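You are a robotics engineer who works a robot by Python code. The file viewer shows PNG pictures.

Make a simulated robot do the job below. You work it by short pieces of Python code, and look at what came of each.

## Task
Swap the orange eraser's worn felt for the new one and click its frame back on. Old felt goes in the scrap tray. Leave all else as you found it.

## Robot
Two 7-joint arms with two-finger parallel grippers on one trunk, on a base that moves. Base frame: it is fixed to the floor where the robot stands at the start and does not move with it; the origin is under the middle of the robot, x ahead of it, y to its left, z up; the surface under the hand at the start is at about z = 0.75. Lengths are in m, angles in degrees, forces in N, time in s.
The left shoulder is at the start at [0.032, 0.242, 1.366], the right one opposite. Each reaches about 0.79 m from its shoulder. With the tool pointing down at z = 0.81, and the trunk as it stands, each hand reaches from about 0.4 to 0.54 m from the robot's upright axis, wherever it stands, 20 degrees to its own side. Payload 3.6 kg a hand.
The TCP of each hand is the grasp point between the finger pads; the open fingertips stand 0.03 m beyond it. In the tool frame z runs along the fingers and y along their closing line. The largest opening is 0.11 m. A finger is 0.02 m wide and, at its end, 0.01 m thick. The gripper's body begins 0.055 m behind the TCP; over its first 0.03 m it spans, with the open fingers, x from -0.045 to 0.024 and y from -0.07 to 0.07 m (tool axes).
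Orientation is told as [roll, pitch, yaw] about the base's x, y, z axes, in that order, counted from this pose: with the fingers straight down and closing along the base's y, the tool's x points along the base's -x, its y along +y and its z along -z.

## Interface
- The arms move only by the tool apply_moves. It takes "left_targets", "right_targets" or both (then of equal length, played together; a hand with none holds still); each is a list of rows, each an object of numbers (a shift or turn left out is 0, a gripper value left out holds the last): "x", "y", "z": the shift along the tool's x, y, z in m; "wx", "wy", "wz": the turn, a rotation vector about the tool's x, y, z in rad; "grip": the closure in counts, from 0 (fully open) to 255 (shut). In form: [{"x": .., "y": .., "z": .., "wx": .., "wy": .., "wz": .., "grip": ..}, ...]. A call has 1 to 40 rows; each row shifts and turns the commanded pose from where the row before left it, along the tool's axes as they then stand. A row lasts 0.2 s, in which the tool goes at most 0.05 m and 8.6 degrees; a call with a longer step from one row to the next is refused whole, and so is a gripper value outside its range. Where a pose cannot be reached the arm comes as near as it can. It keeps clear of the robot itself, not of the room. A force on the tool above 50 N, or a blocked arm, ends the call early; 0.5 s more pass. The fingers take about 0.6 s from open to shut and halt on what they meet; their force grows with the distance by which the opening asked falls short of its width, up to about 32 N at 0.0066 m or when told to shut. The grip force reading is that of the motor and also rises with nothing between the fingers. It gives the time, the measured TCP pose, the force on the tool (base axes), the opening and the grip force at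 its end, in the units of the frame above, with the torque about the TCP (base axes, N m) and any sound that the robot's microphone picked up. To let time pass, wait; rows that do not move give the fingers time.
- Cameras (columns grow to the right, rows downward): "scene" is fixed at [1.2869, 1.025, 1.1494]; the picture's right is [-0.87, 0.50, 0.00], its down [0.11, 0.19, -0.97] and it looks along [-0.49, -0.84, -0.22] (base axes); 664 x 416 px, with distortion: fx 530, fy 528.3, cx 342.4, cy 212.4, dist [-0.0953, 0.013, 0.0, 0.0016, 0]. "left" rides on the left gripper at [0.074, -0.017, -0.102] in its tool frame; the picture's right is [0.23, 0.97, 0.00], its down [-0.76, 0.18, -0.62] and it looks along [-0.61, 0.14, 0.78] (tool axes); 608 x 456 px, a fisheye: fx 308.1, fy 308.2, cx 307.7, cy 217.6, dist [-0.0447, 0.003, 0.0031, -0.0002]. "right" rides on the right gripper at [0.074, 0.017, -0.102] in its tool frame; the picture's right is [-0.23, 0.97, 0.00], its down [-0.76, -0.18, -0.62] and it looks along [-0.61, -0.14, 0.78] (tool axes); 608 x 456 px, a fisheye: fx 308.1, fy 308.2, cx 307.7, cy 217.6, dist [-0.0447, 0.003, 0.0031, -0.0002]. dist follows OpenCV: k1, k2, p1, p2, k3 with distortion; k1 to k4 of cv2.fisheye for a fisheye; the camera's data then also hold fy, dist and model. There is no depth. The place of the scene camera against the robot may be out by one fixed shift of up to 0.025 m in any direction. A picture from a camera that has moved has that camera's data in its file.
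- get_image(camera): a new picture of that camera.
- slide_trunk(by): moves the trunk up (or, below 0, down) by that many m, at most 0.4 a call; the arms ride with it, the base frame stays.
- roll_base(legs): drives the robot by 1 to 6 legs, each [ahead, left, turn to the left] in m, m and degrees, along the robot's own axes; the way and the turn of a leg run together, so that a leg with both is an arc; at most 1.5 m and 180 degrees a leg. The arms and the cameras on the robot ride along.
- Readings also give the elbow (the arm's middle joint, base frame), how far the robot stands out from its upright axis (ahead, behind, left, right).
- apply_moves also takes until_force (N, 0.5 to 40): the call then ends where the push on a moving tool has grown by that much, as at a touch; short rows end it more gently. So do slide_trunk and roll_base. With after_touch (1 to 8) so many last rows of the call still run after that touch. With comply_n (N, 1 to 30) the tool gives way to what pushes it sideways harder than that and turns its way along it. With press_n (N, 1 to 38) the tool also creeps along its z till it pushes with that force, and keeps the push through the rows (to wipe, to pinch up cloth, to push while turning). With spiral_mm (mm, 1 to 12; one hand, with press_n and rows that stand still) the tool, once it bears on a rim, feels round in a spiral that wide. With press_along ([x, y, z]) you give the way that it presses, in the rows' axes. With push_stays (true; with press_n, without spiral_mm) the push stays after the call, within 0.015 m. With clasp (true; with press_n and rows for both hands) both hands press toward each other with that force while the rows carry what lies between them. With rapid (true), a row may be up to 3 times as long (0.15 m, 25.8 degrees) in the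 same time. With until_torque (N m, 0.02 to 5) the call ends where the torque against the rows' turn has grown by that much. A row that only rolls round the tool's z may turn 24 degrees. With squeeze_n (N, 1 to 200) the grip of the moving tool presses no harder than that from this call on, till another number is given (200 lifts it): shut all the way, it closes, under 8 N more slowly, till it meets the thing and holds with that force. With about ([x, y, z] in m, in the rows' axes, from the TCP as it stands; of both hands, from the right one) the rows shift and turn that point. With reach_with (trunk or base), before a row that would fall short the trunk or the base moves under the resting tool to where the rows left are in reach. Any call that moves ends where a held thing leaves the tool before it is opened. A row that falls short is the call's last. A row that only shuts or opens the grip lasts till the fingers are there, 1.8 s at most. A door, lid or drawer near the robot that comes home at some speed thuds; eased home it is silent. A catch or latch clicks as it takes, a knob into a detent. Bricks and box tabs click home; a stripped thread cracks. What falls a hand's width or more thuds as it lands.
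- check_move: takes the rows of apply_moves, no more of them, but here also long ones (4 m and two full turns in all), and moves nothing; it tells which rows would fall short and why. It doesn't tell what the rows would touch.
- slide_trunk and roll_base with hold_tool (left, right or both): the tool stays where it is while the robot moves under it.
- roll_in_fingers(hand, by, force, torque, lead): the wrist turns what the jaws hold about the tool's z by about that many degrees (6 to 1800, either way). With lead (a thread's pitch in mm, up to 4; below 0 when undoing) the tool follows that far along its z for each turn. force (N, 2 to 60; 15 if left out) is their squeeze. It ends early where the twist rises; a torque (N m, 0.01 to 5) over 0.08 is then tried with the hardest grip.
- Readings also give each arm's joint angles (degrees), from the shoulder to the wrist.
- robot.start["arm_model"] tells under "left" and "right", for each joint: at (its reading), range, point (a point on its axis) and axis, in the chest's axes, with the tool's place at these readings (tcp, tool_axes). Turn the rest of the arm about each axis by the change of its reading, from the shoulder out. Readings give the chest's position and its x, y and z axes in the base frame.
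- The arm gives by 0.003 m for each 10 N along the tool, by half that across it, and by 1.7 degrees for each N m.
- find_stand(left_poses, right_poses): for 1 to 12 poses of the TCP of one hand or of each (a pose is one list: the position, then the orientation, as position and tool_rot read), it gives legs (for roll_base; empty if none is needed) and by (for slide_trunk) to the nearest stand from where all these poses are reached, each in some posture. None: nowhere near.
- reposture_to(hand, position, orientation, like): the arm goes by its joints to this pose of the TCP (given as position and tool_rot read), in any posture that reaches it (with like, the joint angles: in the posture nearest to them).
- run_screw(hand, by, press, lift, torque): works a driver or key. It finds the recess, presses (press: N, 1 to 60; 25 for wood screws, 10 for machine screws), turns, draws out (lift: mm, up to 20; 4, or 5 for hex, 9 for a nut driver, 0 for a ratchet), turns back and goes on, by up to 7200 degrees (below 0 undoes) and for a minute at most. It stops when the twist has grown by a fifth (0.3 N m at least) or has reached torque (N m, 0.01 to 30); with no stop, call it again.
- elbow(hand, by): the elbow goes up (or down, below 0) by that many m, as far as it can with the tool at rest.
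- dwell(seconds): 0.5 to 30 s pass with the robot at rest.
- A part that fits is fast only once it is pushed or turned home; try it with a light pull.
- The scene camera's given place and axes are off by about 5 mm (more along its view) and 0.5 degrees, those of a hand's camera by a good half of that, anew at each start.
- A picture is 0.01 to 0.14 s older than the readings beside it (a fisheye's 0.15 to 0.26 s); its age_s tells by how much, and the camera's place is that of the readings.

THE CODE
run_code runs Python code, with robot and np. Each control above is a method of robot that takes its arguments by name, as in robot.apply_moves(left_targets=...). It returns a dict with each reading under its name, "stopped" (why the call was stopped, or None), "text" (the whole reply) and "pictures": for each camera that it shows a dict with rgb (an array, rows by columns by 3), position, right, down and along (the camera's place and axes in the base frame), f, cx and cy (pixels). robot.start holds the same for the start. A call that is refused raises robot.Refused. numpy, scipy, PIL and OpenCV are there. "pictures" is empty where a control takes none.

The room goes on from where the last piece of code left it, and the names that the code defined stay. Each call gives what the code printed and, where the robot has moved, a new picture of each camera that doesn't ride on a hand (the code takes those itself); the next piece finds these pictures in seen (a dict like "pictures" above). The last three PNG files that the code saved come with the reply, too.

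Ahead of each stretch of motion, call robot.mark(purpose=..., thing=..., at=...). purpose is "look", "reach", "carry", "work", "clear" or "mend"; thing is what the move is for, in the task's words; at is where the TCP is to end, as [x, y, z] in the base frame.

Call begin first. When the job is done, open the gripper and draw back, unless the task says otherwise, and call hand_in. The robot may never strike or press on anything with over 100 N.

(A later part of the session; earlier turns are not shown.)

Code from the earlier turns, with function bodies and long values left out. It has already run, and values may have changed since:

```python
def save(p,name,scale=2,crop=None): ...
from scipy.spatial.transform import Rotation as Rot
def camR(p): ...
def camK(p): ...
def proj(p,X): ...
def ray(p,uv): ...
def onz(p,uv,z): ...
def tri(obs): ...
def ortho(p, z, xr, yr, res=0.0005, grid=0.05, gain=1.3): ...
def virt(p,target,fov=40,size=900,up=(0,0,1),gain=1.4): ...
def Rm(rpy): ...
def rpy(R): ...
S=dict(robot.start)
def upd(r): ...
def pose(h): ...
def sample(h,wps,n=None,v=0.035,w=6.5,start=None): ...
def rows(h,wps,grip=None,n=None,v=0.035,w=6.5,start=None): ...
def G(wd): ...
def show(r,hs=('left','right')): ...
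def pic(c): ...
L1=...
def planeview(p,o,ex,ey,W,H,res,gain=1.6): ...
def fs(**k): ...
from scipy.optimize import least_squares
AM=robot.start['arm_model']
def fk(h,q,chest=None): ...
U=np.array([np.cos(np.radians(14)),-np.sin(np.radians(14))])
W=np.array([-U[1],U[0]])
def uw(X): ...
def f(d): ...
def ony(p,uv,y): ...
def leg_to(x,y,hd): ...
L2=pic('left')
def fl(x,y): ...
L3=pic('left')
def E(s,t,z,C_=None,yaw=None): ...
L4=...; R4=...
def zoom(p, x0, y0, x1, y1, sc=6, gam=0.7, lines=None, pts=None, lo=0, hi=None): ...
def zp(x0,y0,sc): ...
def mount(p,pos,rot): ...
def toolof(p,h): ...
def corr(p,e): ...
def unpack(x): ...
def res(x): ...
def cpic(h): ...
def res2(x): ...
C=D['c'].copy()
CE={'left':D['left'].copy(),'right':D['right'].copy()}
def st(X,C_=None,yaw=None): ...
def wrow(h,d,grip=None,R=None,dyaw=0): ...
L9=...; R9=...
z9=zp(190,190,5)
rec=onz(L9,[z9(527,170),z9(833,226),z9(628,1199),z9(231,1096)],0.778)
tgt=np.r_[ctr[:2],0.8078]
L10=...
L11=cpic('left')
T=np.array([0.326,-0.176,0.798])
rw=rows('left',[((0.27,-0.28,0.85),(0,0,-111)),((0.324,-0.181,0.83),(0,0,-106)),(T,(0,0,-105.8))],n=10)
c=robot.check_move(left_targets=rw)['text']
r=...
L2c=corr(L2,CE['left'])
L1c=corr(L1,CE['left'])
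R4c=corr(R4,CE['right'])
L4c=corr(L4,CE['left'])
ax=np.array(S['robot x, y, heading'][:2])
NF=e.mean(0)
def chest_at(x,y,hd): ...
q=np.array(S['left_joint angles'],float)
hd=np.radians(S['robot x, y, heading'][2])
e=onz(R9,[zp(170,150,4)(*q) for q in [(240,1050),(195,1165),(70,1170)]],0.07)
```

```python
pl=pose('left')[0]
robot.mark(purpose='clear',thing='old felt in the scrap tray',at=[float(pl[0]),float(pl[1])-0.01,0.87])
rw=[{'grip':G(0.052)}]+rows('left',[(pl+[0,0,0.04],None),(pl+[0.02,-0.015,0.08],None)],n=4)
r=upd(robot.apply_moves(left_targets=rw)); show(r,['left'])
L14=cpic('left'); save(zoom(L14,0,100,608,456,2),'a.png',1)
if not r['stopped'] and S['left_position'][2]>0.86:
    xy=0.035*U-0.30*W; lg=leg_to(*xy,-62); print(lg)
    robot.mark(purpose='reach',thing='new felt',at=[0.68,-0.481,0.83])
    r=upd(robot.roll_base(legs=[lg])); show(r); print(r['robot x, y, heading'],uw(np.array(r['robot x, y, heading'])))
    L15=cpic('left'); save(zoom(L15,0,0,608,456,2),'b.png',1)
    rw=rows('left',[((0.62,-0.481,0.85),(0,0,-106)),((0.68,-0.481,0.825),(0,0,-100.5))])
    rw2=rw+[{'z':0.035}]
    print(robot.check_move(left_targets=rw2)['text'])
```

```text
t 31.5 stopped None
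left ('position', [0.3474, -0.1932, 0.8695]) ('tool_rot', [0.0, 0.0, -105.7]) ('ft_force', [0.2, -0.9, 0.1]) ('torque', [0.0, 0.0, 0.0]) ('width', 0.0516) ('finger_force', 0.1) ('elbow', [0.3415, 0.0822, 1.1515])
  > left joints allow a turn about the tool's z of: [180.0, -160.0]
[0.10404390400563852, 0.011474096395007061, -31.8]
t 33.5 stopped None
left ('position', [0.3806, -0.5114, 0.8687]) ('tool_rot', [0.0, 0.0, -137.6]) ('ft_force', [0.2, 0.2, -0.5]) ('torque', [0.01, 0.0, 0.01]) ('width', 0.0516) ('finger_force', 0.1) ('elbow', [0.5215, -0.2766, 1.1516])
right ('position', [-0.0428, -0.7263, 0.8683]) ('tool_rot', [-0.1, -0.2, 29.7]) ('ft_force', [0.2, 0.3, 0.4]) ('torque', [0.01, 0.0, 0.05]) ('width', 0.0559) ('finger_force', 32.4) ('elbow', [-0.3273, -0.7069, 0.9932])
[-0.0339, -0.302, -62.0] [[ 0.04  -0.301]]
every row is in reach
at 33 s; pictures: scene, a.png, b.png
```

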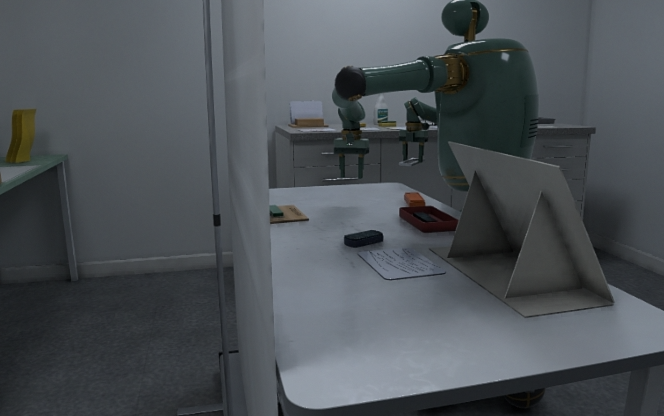

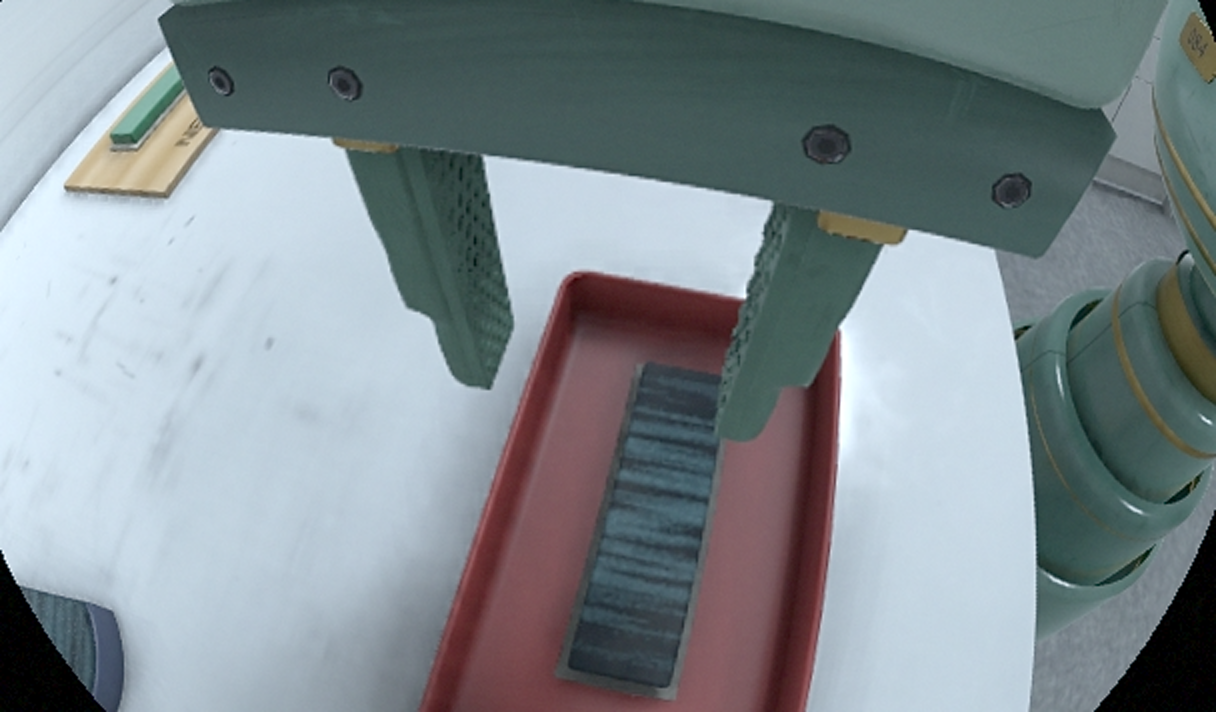

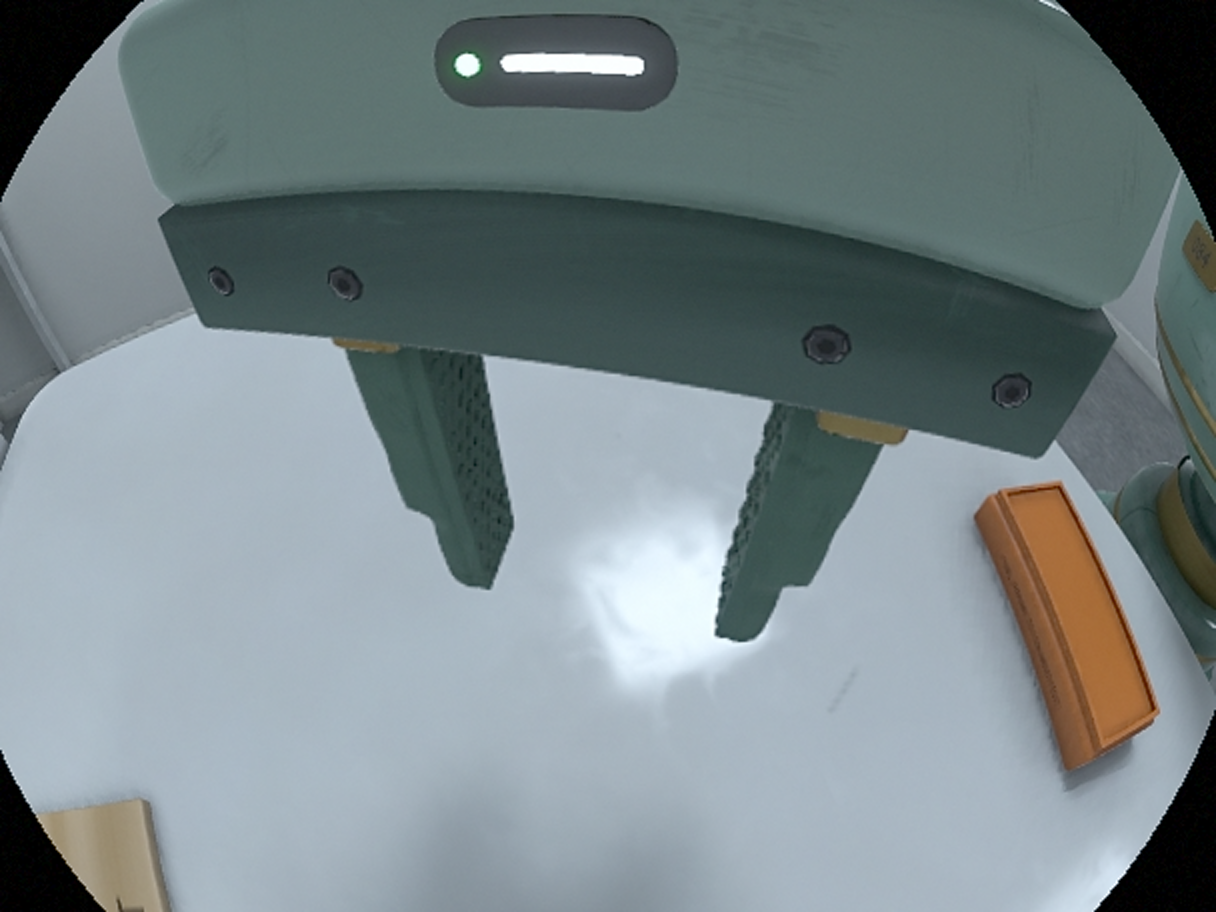

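```python
robot.mark(purpose='reach',thing='new felt',at=[0.68,-0.481,0.825])
r=upd(robot.apply_moves(left_targets=rw)); show(r); print(S['left_joint angles'],S['chest position'])
L16=cpic('left'); print(L16['tool'][0],rpy(L16['tool'][1])); save(zoom(L16,190,190,410,440,5),'a.png',1)
```

```text
t 36.5 stopped None
left ('position', [0.6792, -0.4798, 0.8259]) ('tool_rot', [0.1, 0.2, -100.5]) ('ft_force', [-0.5, 0.3, 0.6]) ('torque', [0.01, -0.03, -0.01]) ('width', 0.0516) ('finger_force', 0.0) ('elbow', [0.5183, -0.2734, 1.1381])
right ('position', [-0.0425, -0.7263, 0.8682]) ('tool_rot', [-0.1, -0.2, 29.7]) ('ft_force', [-0.6, 0.2, -0.7]) ('torque', [-0.01, -0.02, 0.01]) ('width', 0.0559) ('finger_force', 31.7) ('elbow', [-0.3253, -0.7043, 0.9956])
  > left joints allow a turn about the tool's z of: [150.0, -200.0]
[82.9, 63.0, -101.0, 60.6, 117.7, -76.8, -19.9] [-0.012, -0.3498, 1.1871]
[ 0.6806 -0.4816  0.8257] [  -0.0726    0.1934 -100.4852]
at 36 s; pictures: scene, a.png
```

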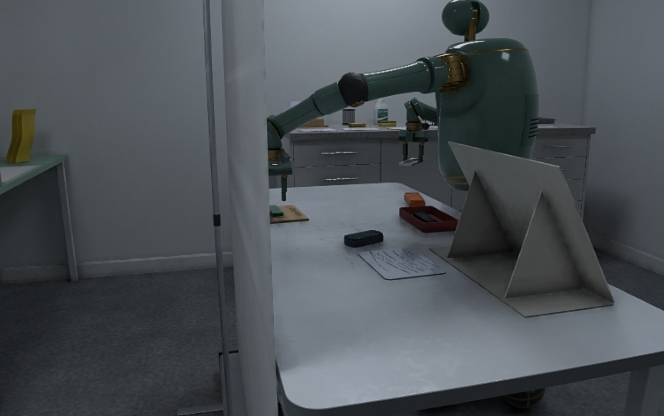

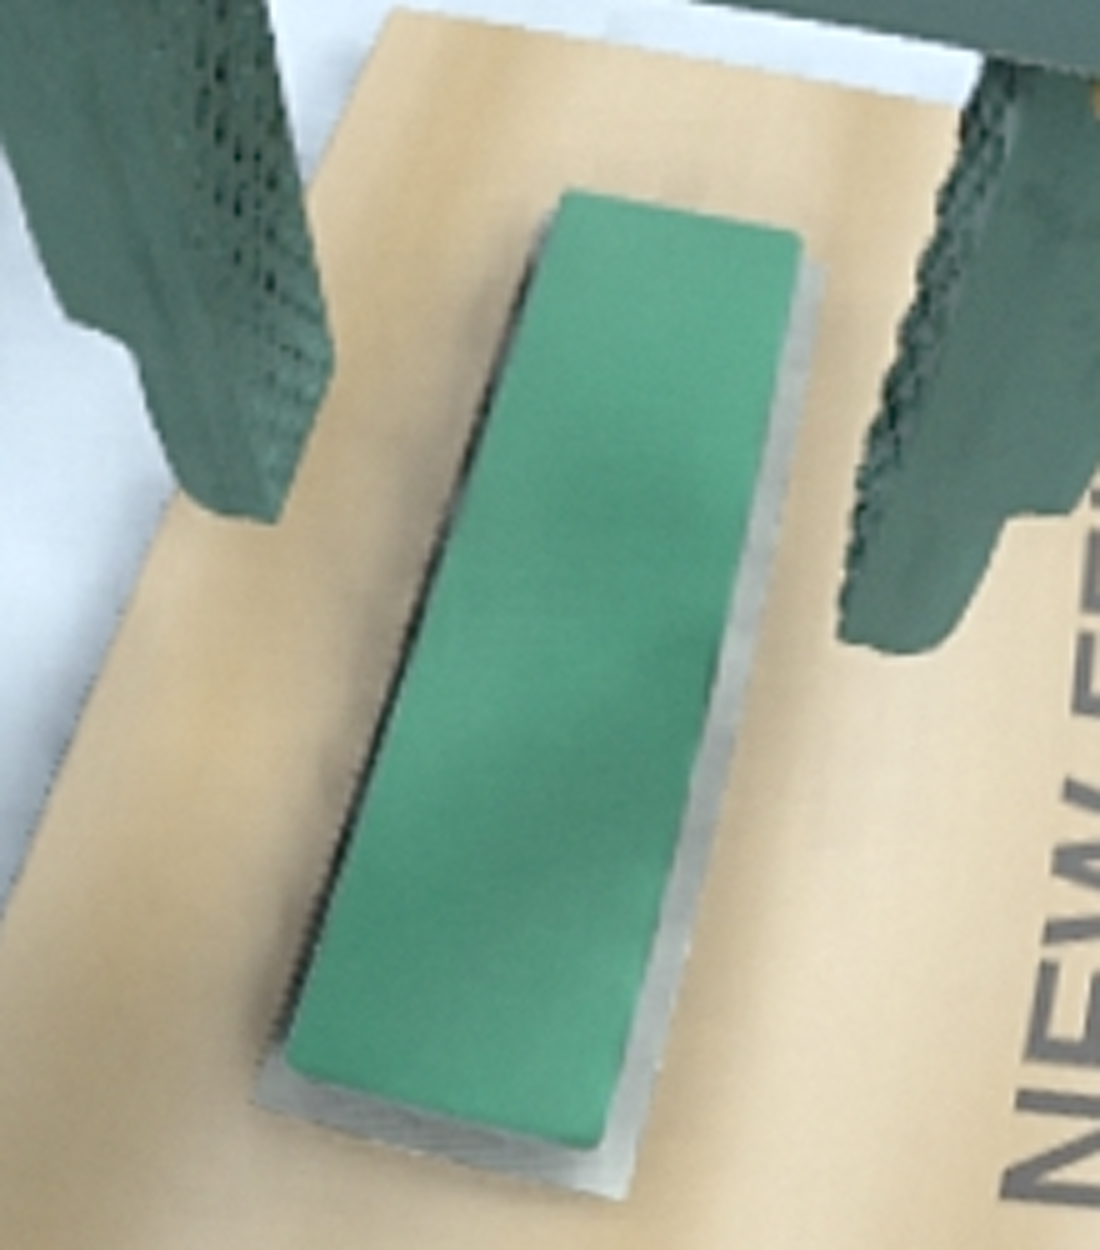

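```python
def fitrect(cam,obs,x0,fixz=None):
    # obs: (s,t,dz,uv)
    def f(x):
        return np.concatenate([proj(cam,E(s_,t_,(x[3] if fixz is None else fixz)+dz,x[:2],x[2]))-uv for s_,t_,dz,uv in obs])
    q=least_squares(f,x0,x_scale=[.001,.001,1,.001]); return q.x,q.fun.round(1)
hl,hw=0.057,0.01575
print('old',fitrect(L9,[(-hl,hw,0,z9(553,159)),(-hl,-hw,0,z9(794,204)),(hl,-hw,0,z9(596,1140)),(hl,hw,0,z9(268,1056))],[*C,62,0.787]))
xn,e=fitrect(L16,[(-hl,hw,0,z9(566,188)),(-hl,-hw,0,z9(804,233)),(hl,-hw,0,z9(599,1152)),(hl,hw,0,z9(281,1067))],[0.68,-0.48,79,0.77]); print(xn,e)
L14c=L14
print(tri([(L16,z9(804,233)),(L2c,fl(721,503))]),tri([(L16,z9(281,1067)),(L2c,fl(618,488)),(L14,zp(0,100,2)(110,133))]))
z10=zp(190,170,5)
for z in (0.775,0.777): print('old backing w',np.linalg.norm(np.diff(onz(L9,[z9(243,1094),z9(619,1190)],z),axis=0)))
for z in (0.758,0.760,0.762): print('new backing w',z,np.linalg.norm(np.diff(onz(L16,[z9(249,1102),z9(625,1200),z9(828,266)],z),axis=0),axis=1))
print('old backing l',np.linalg.norm(np.diff(onz(L9,[z9(619,1190),z9(823,235)],0.776),axis=0)))
```

```text
old (array([ 0.1957, -0.401 , 61.287 ,  0.7873]), array([ 0.3,  0.3, -0.3, -0.1,  0.5,  0.1, -0.5, -0.2]))
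[ 0.6795 -0.4815 78.5446  0.7733] [ 0.2  0.1 -0.2 -0.2  0.1  0.2 -0.  -0.2]
(array([ 0.653 , -0.5334,  0.7738]), [array([ 0.1, -0.7]), array([-0.1,  0.1])]) (array([ 0.7043, -0.4286,  0.7737]), [array([-3.7, -0.7]), array([-1.3,  1.1]), array([ 0.8, -2.4])])
old backing w 0.039526609973960125
old backing w 0.039038515053362643
new backing w 0.758 [0.0408 0.1255]
new backing w 0.76 [0.0403 0.124 ]
new backing w 0.762 [0.0398 0.1225]
old backing l 0.12319135985210386
at 36 s; pictures: none, as the robot has not moved
```

```python
def best(h,q):  # mean of reading and camera-derived pose
    p,R=pose(h); return (p+q['tool'][0])/2,Rot.from_matrix([R,q['tool'][1]]).mean().as_matrix()
tg=np.r_[xn[:2],0.7933]
robot.mark(purpose='reach',thing='new felt',at=tg.tolist())
rw=rows('left',[(tg,(0,0,xn[2]-180+0.1))],n=4,grip=G(0.046),start=L16['tool'])
r=upd(robot.apply_moves(left_targets=rw+[{'grip':255}],squeeze_n=16)); show(r,['left'])
L17=cpic('left'); print(L17['tool'][0],rpy(L17['tool'][1])); save(zoom(L17,190,170,410,456,4),'a.png',1)
```

```text
t 38.5 stopped None
left ('position', [0.68, -0.4815, 0.7936]) ('tool_rot', [0.1, -0.2, -101.2]) ('ft_force', [0.6, -0.1, 0.3]) ('torque', [-0.05, 0.03, 0.04]) ('width', 0.0316) ('finger_force', 14.3) ('elbow', [0.5159, -0.2818, 1.1176])
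  > left joints allow a turn about the tool's z of: [150.0, -210.0]
[ 0.6793 -0.4816  0.7933] [   0.0268   -0.3162 -101.2553]
at 39 s; pictures: scene, a.png
```

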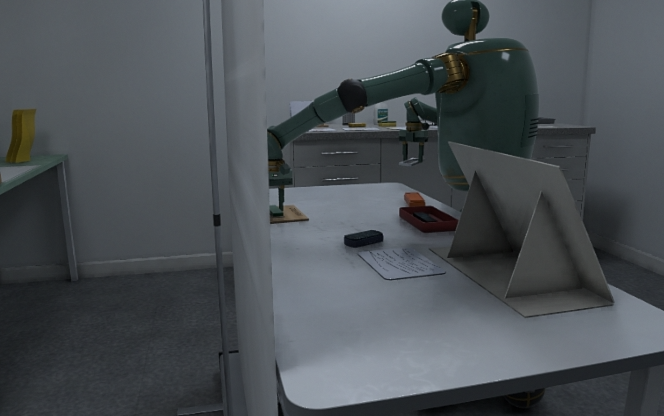

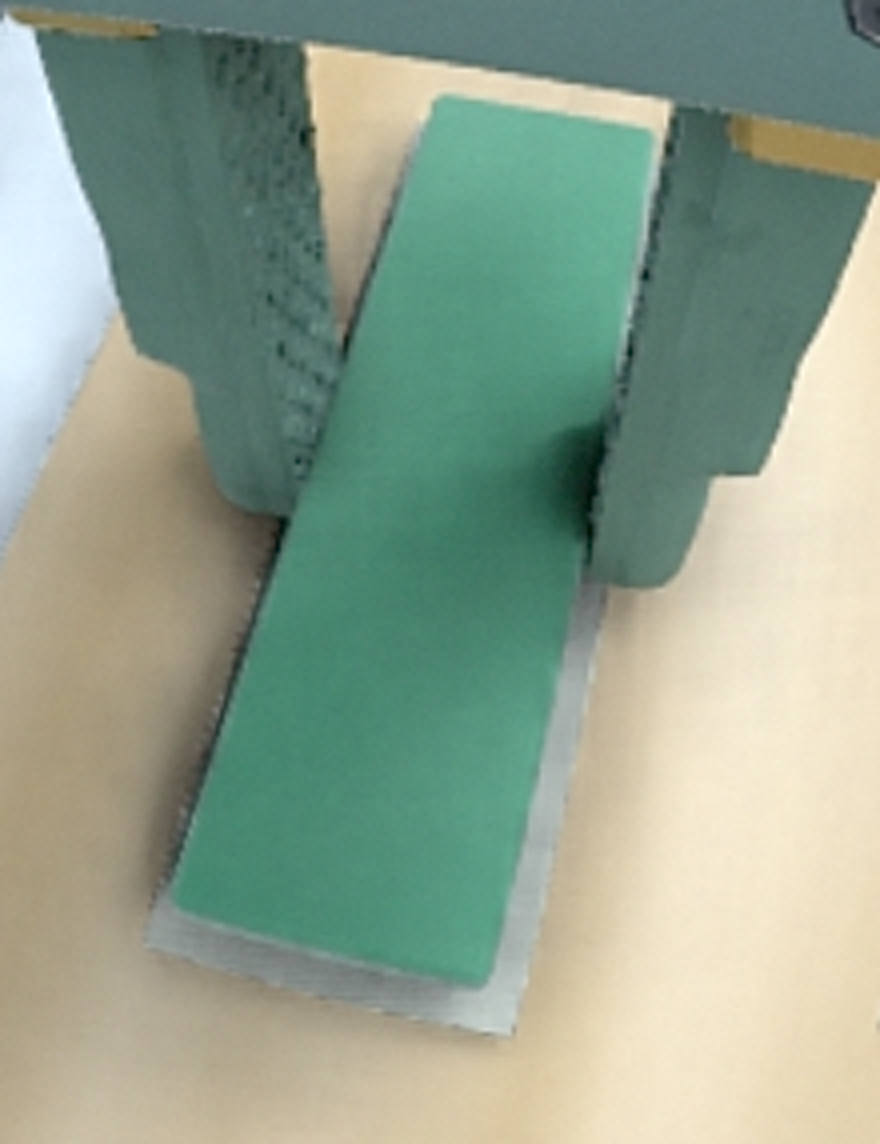

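```python
pl=pose('left')[0]
rw=rows('left',[(pl+[-0.002,0,0.025],None),(pl+[-0.06,0.006,0.052],(0,0,-104)),((0.39,-0.45,0.85),(0,0,-114))])
c=robot.check_move(left_targets=rw)['text']; print(c)
if 'fall short' not in c:
    robot.mark(purpose='carry',thing='new felt to the orange eraser',at=[0.1957,-0.401,0.82])
    r=upd(robot.apply_moves(left_targets=rw)); show(r,['left'])
    if not r['stopped']:
        lg=leg_to(-0.118,-0.236,-30); print(lg)
        r=upd(robot.roll_base(legs=[lg],hold_tool='left')); show(r); print(r['robot x, y, heading'])
    L18=cpic('left'); R18=cpic('right'); save(zoom(L18,0,0,608,456,2),'a.png',1); save(zoom(R18,170,150,450,456,4),'b.png',1)
```

```text
every row is in reach
t 41.1 stopped None
left ('position', [0.3903, -0.4488, 0.8513]) ('tool_rot', [0.0, 0.0, -114.1]) ('ft_force', [0.3, -0.3, -0.8]) ('torque', [-0.01, -0.03, 0.0]) ('width', 0.0316) ('finger_force', 14.5) ('elbow', [0.5184, -0.213, 1.148])
  > left joints allow a turn about the tool's z of: [200.0, -130.0]
[-0.1070742763449922, -0.014814391536824229, 31.9]
t 46.1 stopped None
left ('position', [0.3915, -0.449, 0.8499]) ('tool_rot', [0.0, -0.1, -114.0]) ('ft_force', [0.6, 0.8, -0.2]) ('torque', [-0.02, 0.0, 0.0]) ('width', 0.0316) ('finger_force', 14.4) ('elbow', [0.3525, -0.1703, 1.1167])
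right ('position', [0.1, -0.5997, 0.8677]) ('tool_rot', [-0.2, -0.3, 61.8]) ('ft_force', [-0.2, -0.7, -0.6]) ('torque', [-0.02, -0.01, 0.01]) ('width', 0.0559) ('finger_force', 32.3) ('elbow', [-0.1504, -0.7316, 0.996])
[-0.1174, -0.2396, -29.9]
at 46 s; pictures: scene, a.png, b.png
```

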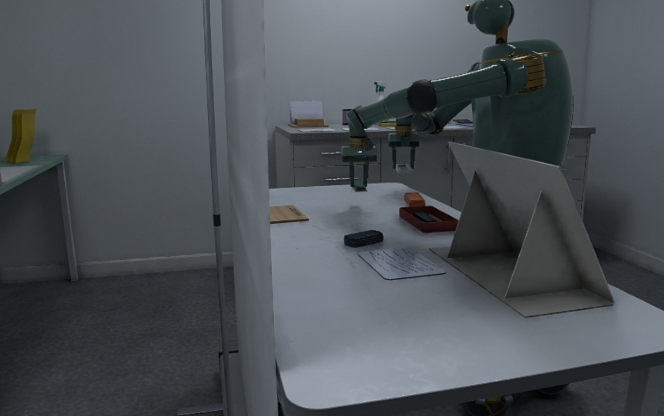

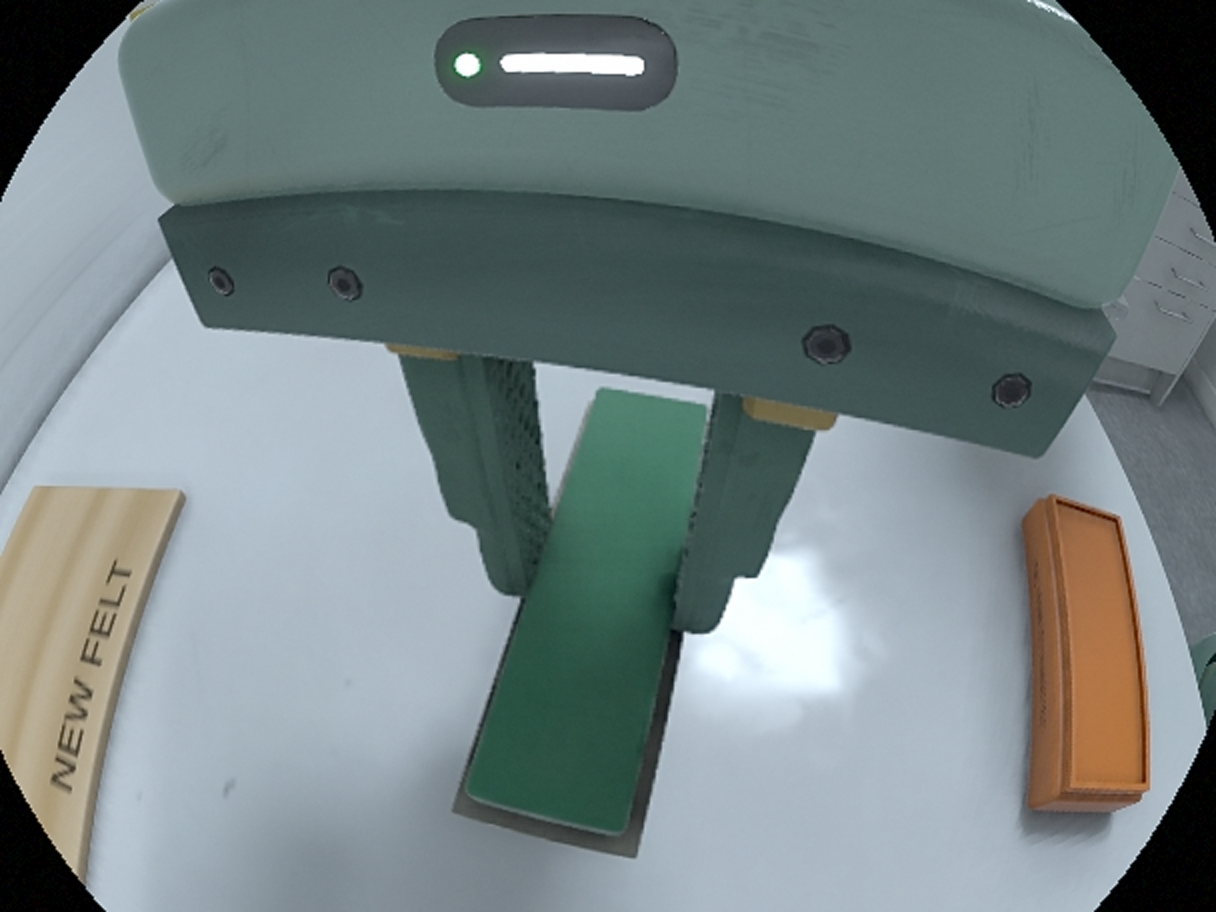

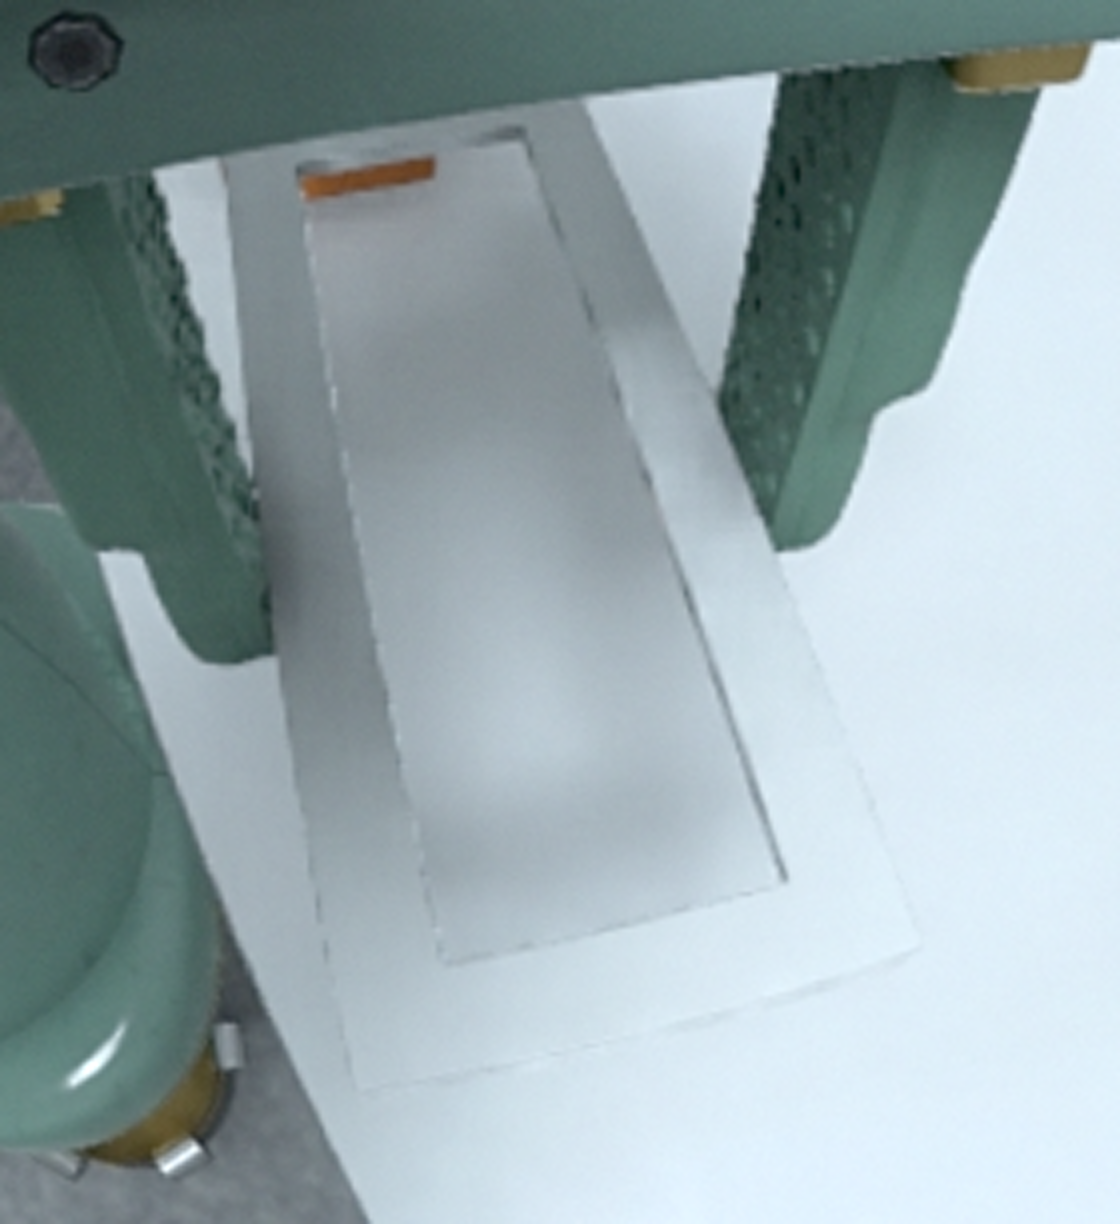

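```python
seat=E(-0.0021,0.0006,0.808)
rw=rows('left',[(seat+[0.03,-0.008,0.028],(0,0,-117.8)),(seat+[0,0,0.009],(0,0,-118.25))],n=8,start=L18['tool'])
robot.mark(purpose='carry',thing='new felt into the eraser body',at=seat.tolist())
r=upd(robot.apply_moves(left_targets=rw)); show(r,['left'])
L19=cpic('left'); print(st(L19['tool'][0]),rpy(L19['tool'][1]),st(S['left_position']))
save(zoom(L19,190,170,410,456,4),'a.png',1)
save(np.vstack([zoom(q,205,380,345,450,8,gam=0.6) for q in (L11,L19)]),'b.png',1)
save(np.hstack([zoom(q,265,180,345,270,8,gam=0.6) for q in (L11,L19)]),'c.png',1)
```

```text
t 48.7 stopped None
left ('position', [0.1942, -0.4004, 0.8165]) ('tool_rot', [0.1, 0.0, -118.1]) ('ft_force', [-0.3, 0.2, -1.3]) ('torque', [-0.05, 0.03, -0.02]) ('width', 0.0316) ('finger_force', 14.2) ('elbow', [0.3436, -0.1719, 1.0976])
  > left joints allow a turn about the tool's z of: [210.0, -130.0]
[-0.004  -0.0016  0.8169] [  -0.0126   -0.0473 -118.0987] [-0.0021 -0.0018  0.8165]
at 49 s; pictures: scene, a.png, b.png, c.png
```

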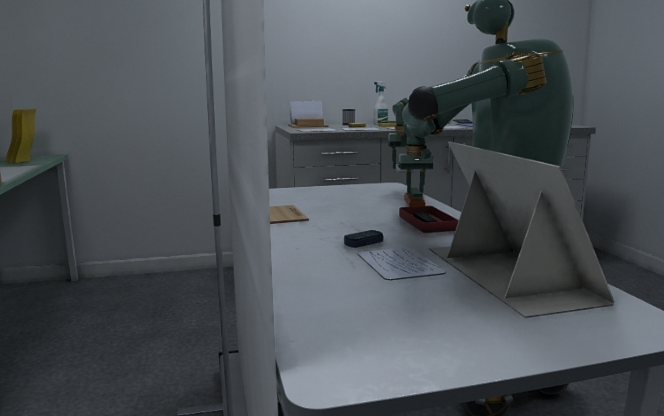

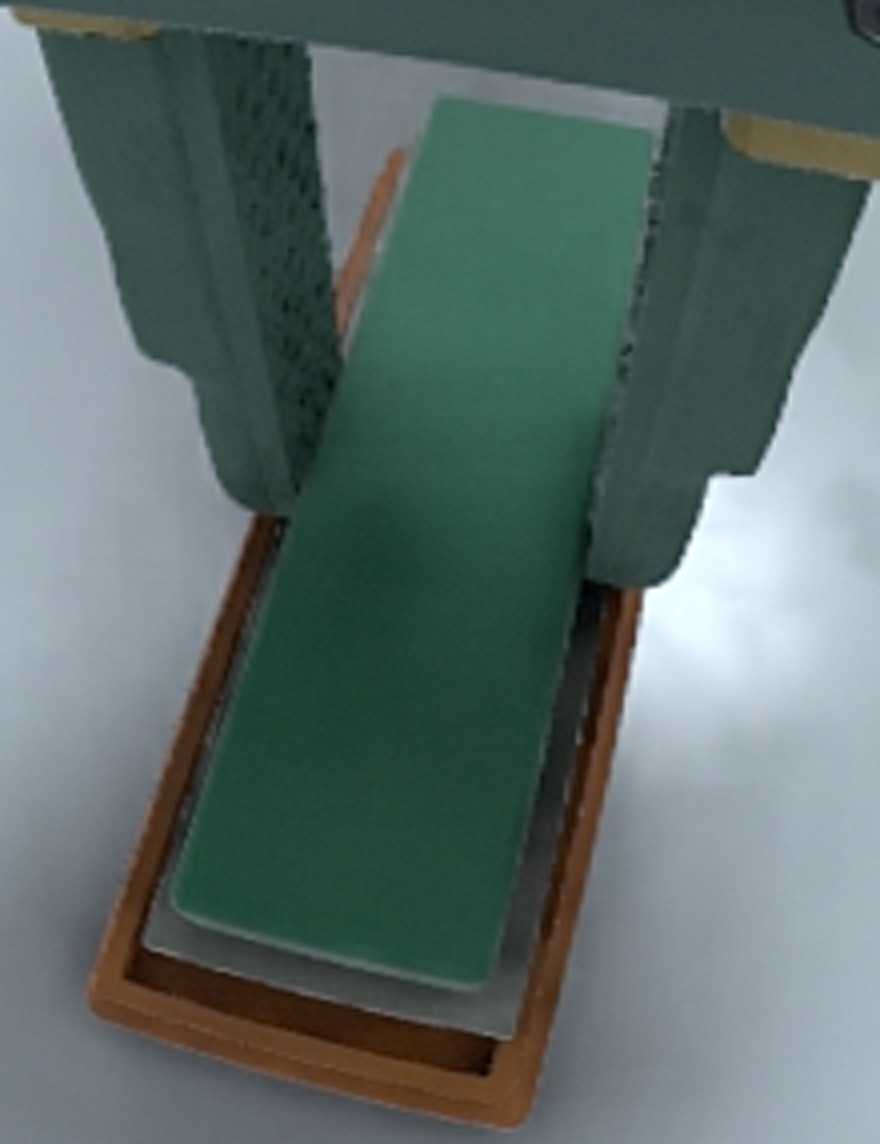

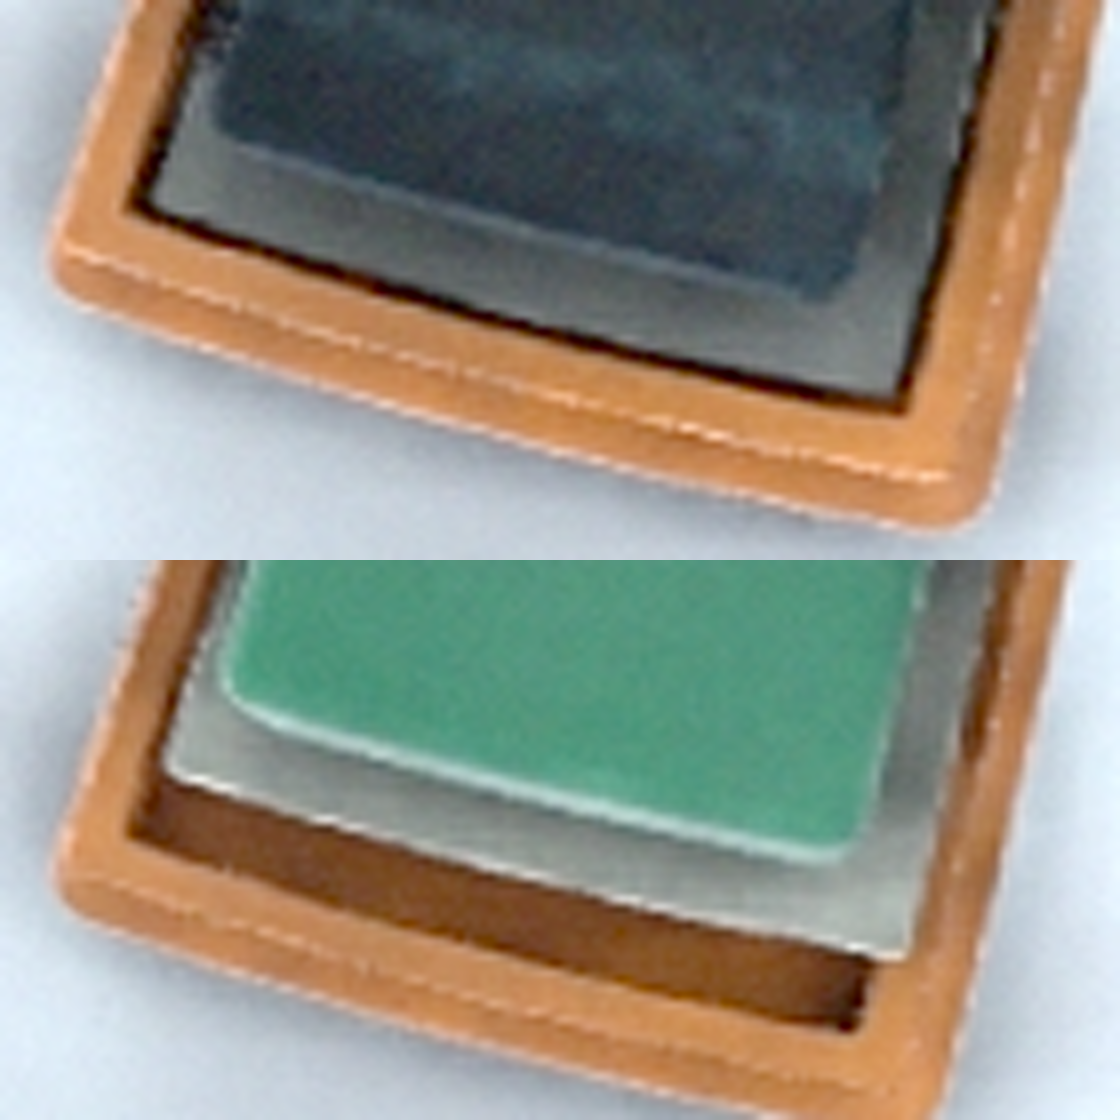

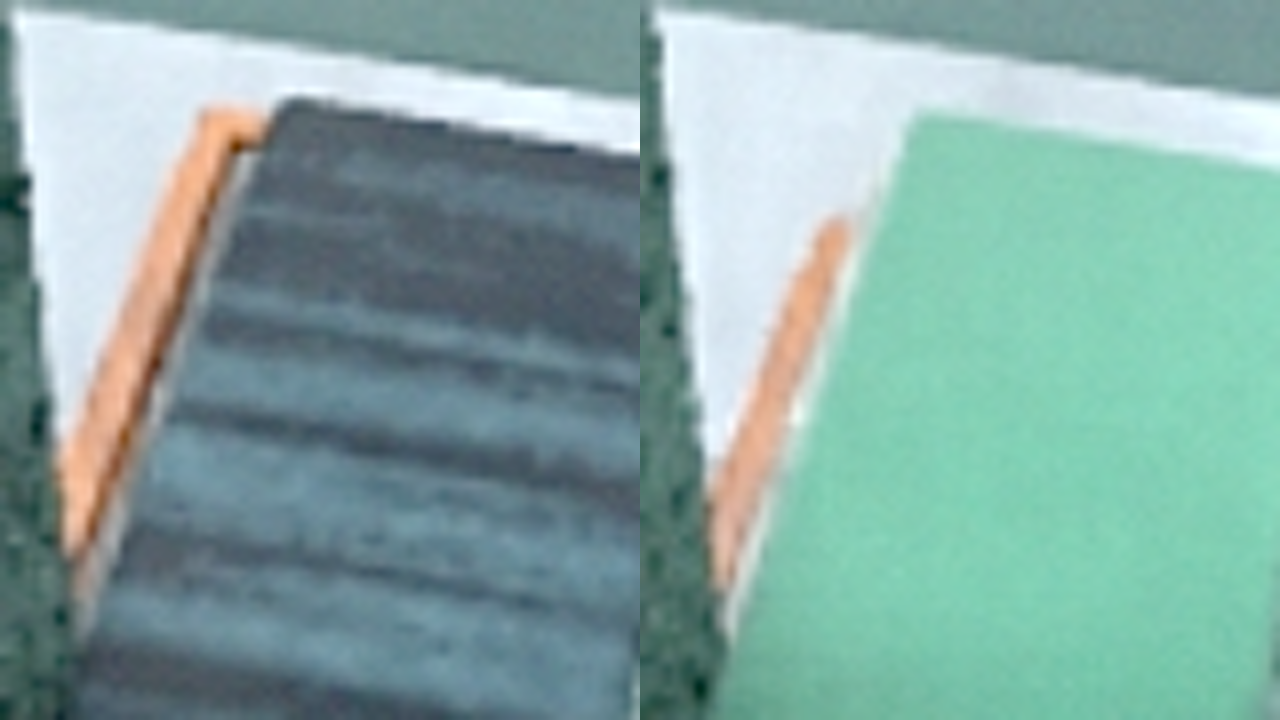

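```python
zb=zp(205,380,8); zc=zp(265,180,8)
X=onz(L11,[zb(122,211),zb(908,416),zc(205,105)],0.778); print(st(X))
X10=onz(L10,[z10(521,141),z10(866,200),z10(648,1313),z10(162,1184)],0.778); print('recess L10',st(X10))
def rectpose(Xs): # order: (-s,+t),(-s,-t),(+s,-t),(+s,+t)
    d=Xs[2]+Xs[3]-Xs[0]-Xs[1]; return Xs.mean(0),np.degrees(np.arctan2(d[1],d[0])),np.linalg.norm(d)/2,np.linalg.norm(Xs[0]+Xs[3]-Xs[1]-Xs[2])/2
c10,y10,RL,RW=rectpose(X10); print(st(c10),y10,RL,RW); print(rectpose(rec))
ro=st(onz(L10,[z10(506,124),z10(888,189)],0.778),c10[:2],y10); print('rim outer',ro)
mod=lambda p1,p2,p3:[(RL/2,RW/2,0,p1),(RL/2,-RW/2,0,p2),(ro[0,0],ro[0,1],0,p3)]
x11,e=fitrect(L11,mod(zb(122,211),zb(908,416),zc(205,105)),[*C,61.5,0.778]); print('L11',st(x11[[0,1,3]]),x11[2],e)
x19,e=fitrect(L19,mod(zb(124,277),zb(858,473),zc(186,213)),[*C,61.5,0.778]); print('L19',st(x19[[0,1,3]]),x19[2],e)
za=zp(190,170,4)
f11,e=fitrect(L11,[(-hl,hw,0,zc(284,94)),(-hl,-hw,0,za(659,125)),(hl,-hw,0,zb(848,312)),(hl,hw,0,zb(203,136))],[*C,61.5,0.787]); print('old felt',st(f11[[0,1,3]]),f11[2],e)
f19,e=fitrect(L19,[(-hl,hw,0,zc(274,109)),(-hl,-hw,0,za(654,130)),(hl,-hw,0,zb(856,312)),(hl,hw,0,zb(213,142))],[*C,61.5,0.795]); print('new felt',st(f19[[0,1,3]]),f19[2],e)
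print('backing old',st(onz(L11,[zb(152,207),zb(897,394)],f11[3]-0.0105)))
print('backing new',st(onz(L19,[zb(166,213),zb(908,398)],f19[3]-0.0105)),'recess',st(onz(L19,[zb(124,277),zb(858,473)],x19[3])))
```

```text
[[ 0.0608  0.0225  0.778 ]
 [ 0.0611 -0.0191  0.778 ]
 [-0.0663  0.0239  0.778 ]]
recess L10 [[-0.0622  0.0196  0.778 ]
 [-0.0621 -0.022   0.778 ]
 [ 0.0608 -0.0203  0.778 ]
 [ 0.0603  0.0207  0.778 ]]
[-0.0008 -0.0005  0.778 ] 61.243204826584765 0.12270399284621528 0.04126985411564642
(array([ 0.1953, -0.4009,  0.778 ]), np.float64(61.13593735613662), np.float64(0.12392440855286449), np.float64(0.04128601769829551))
rim outer [[-0.0636  0.0233  0.778 ]
 [-0.064  -0.0232  0.778 ]]
L11 [-0.0003  0.0008  0.7798] 61.263145308306456 [ 0.2  0.4 -0.3 -0.3  0.1 -0.2]
L19 [ 0.001  -0.0007  0.7801] 61.232544388324 [ 0.5  0.6 -0.7 -0.3  0.1 -0.4]
old felt [-0.0004  0.0006  0.7888] 61.441834716708534 [ 0.5 -0.  -0.6 -0.1  0.1  0.5  0.1 -0.4]
new felt [-0.0024 -0.0018  0.7964] 62.06834033796411 [ 0.3  0.1 -0.5 -0.1  0.2  0.6 -0.  -0.5]
backing old [[ 0.0601  0.0209  0.7783]
 [ 0.06   -0.0183  0.7783]]
backing new [[ 0.0582  0.0177  0.7859]
 [ 0.058  -0.0217  0.7859]] recess [[ 0.0623  0.0203  0.7801]
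 [ 0.0625 -0.0203  0.7801]]
at 49 s; pictures: none, as the robot has not moved
```

```python
def dv(ds,dt,dz): return E(ds,dt,dz)-E(0,0,0)
r=upd(robot.apply_moves(left_targets=[wrow('left',dv(0.0024,0.0008,-0.001),dyaw=-0.5),wrow('left',dv(0.001,0.0003,-0.002),dyaw=-0.25)])); show(r,['left'])
L20=cpic('left'); print(st(L20['tool'][0]),rpy(L20['tool'][1]),st(S['left_position']))
save(np.vstack([zoom(q,205,380,345,450,8,gam=0.6) for q in (L11,L20)]),'b.png',1)
save(np.hstack([zoom(q,265,180,345,270,8,gam=0.6) for q in (L11,L20)]),'c.png',1)
```

```text
t 49.4 stopped None
left ('position', [0.1967, -0.3983, 0.8132]) ('tool_rot', [0.1, 0.1, -118.9]) ('ft_force', [-1.0, 0.3, -0.4]) ('torque', [0.02, -0.01, -0.01]) ('width', 0.0316) ('finger_force', 14.0) ('elbow', [0.3473, -0.17, 1.096])
  > left joints allow a turn about the tool's z of: [200.0, -130.0]
[-0.0008  0.0004  0.8136] [   0.0324   -0.0063 -118.9692] [ 0.001  -0.0006  0.8132]
at 49 s; pictures: scene, b.png, c.png
```

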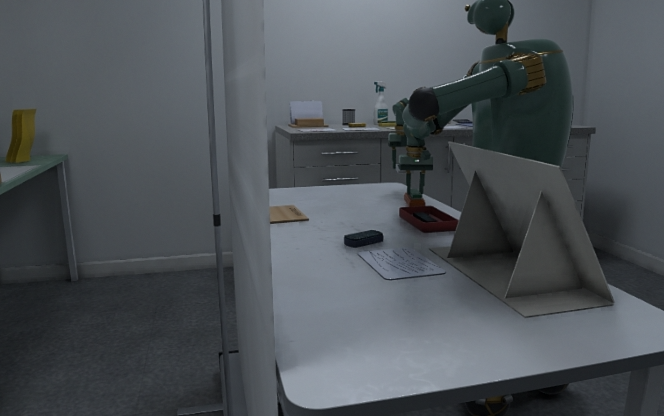

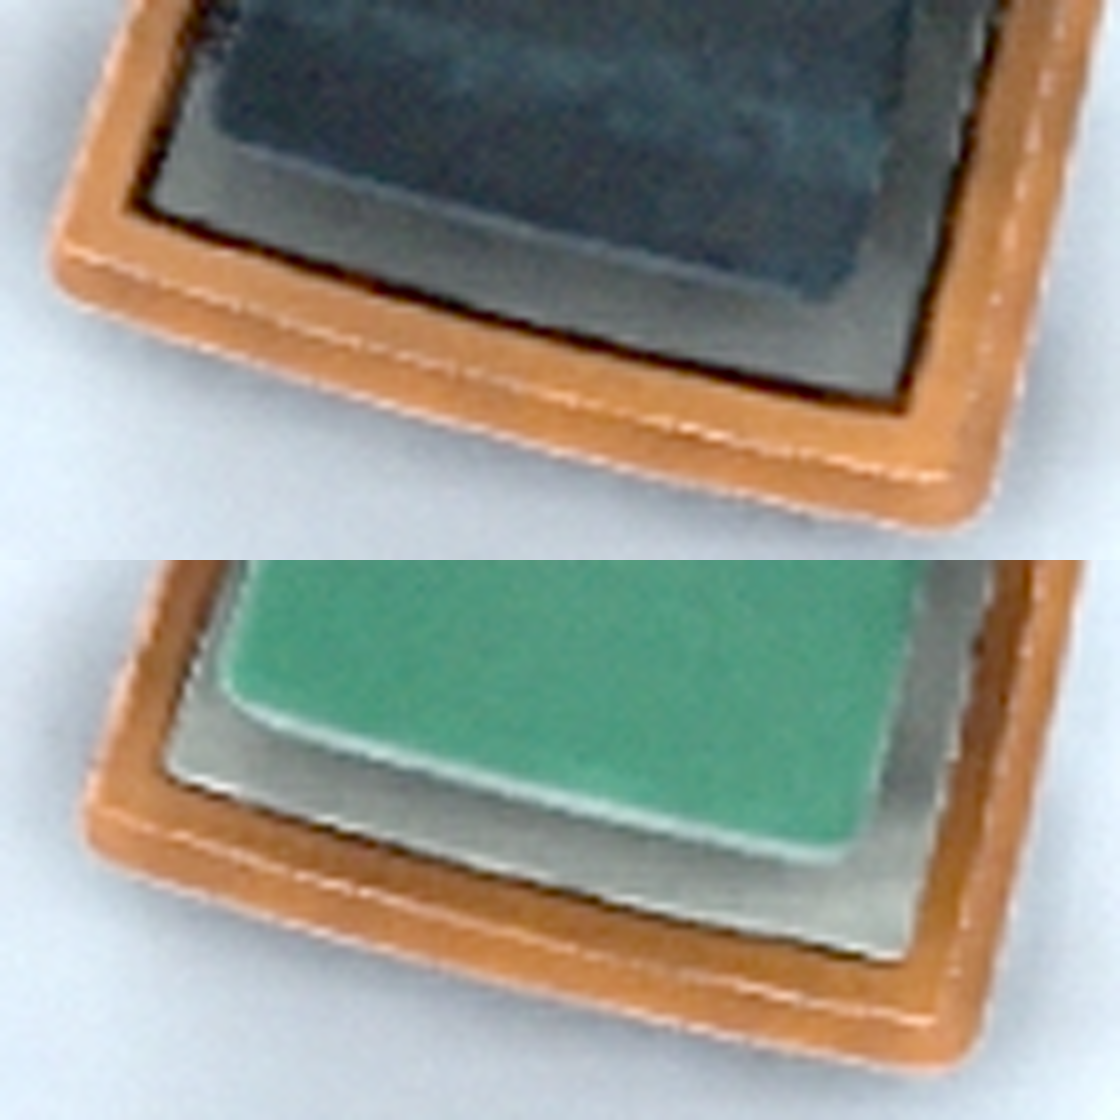

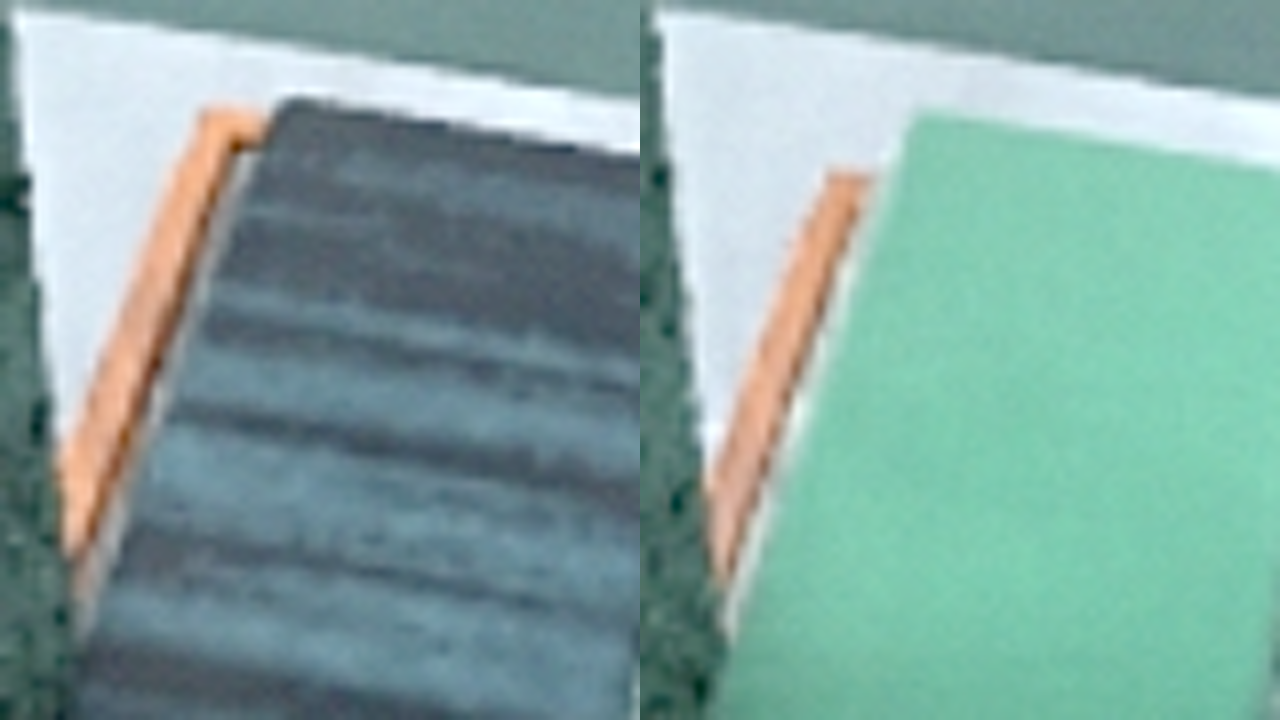

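```python
x20,e=fitrect(L20,mod(zb(153,217),zb(905,411),zc(190,169)),[*C,61.5,0.778]); print('rec',st(x20[[0,1,3]]),x20[2],e)
f20,e=fitrect(L20,[(-hl,hw,0,zc(274,109)),(-hl,-hw,0,za(654,130)),(hl,-hw,0,zb(856,312)),(hl,hw,0,zb(213,142))],[*C,61.5,0.795]); print('new felt',st(f20[[0,1,3]]),f20[2],e)
d=st(x20[[0,1,3]])-st(f20[[0,1,3]]); print(d,x20[2]-f20[2])
if np.linalg.norm(d[:2])<0.0015:
    rw=[wrow('left',dv(d[0],d[1],-0.0008),dyaw=float(np.clip(x20[2]-f20[2],-0.3,0.3)))]+[wrow('left',(0,0,-0.0012))]*6
    r=upd(robot.apply_moves(left_targets=rw,until_force=4)); show(r,['left'])
    L21=cpic('left'); print(st(L21['tool'][0]),rpy(L21['tool'][1]),st(S['left_position']))
    save(np.vstack([zoom(q,205,380,345,450,8,gam=0.6) for q in (L11,L21)]),'b.png',1)
    save(np.hstack([zoom(q,265,180,345,270,8,gam=0.6) for q in (L11,L21)]),'c.png',1)
```

```text
rec [0.0004 0.0009 0.7784] 61.11693616748428 [ 0.1 -0.2 -0.   0.2 -0.1 -0. ]
new felt [0.0009 0.0002 0.793 ] 61.19350357175967 [ 0.3  0.1 -0.5 -0.1  0.2  0.6 -0.  -0.5]
[-0.0004  0.0007 -0.0147] -0.07656740427538722
t 51.1 stopped stopped in row 6 (left hand): the force on the tool changed by as much as was asked; the commanded pose now lies on the row's line, as far along as the tool got
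left ('position', [0.1983, -0.399, 0.8109]) ('tool_rot', [0.1, 0.2, -118.9]) ('ft_force', [-0.3, -0.5, 1.0]) ('torque', [0.04, -0.08, -0.07]) ('width', 0.0316) ('finger_force', 14.2) ('elbow', [0.346, -0.1682, 1.095])
  > left joints allow a turn about the tool's z of: [200.0, -130.0]
  > stopped in row 6 (left hand): the force on the tool changed by as much as was asked; the commanded pose now lies on the row's line, as far along as the tool got
[-0.0009  0.0006  0.8112] [   0.036     0.0517 -119.0687] [0.0011 0.0011 0.8109]
at 51 s; pictures: scene, b.png, c.png
```

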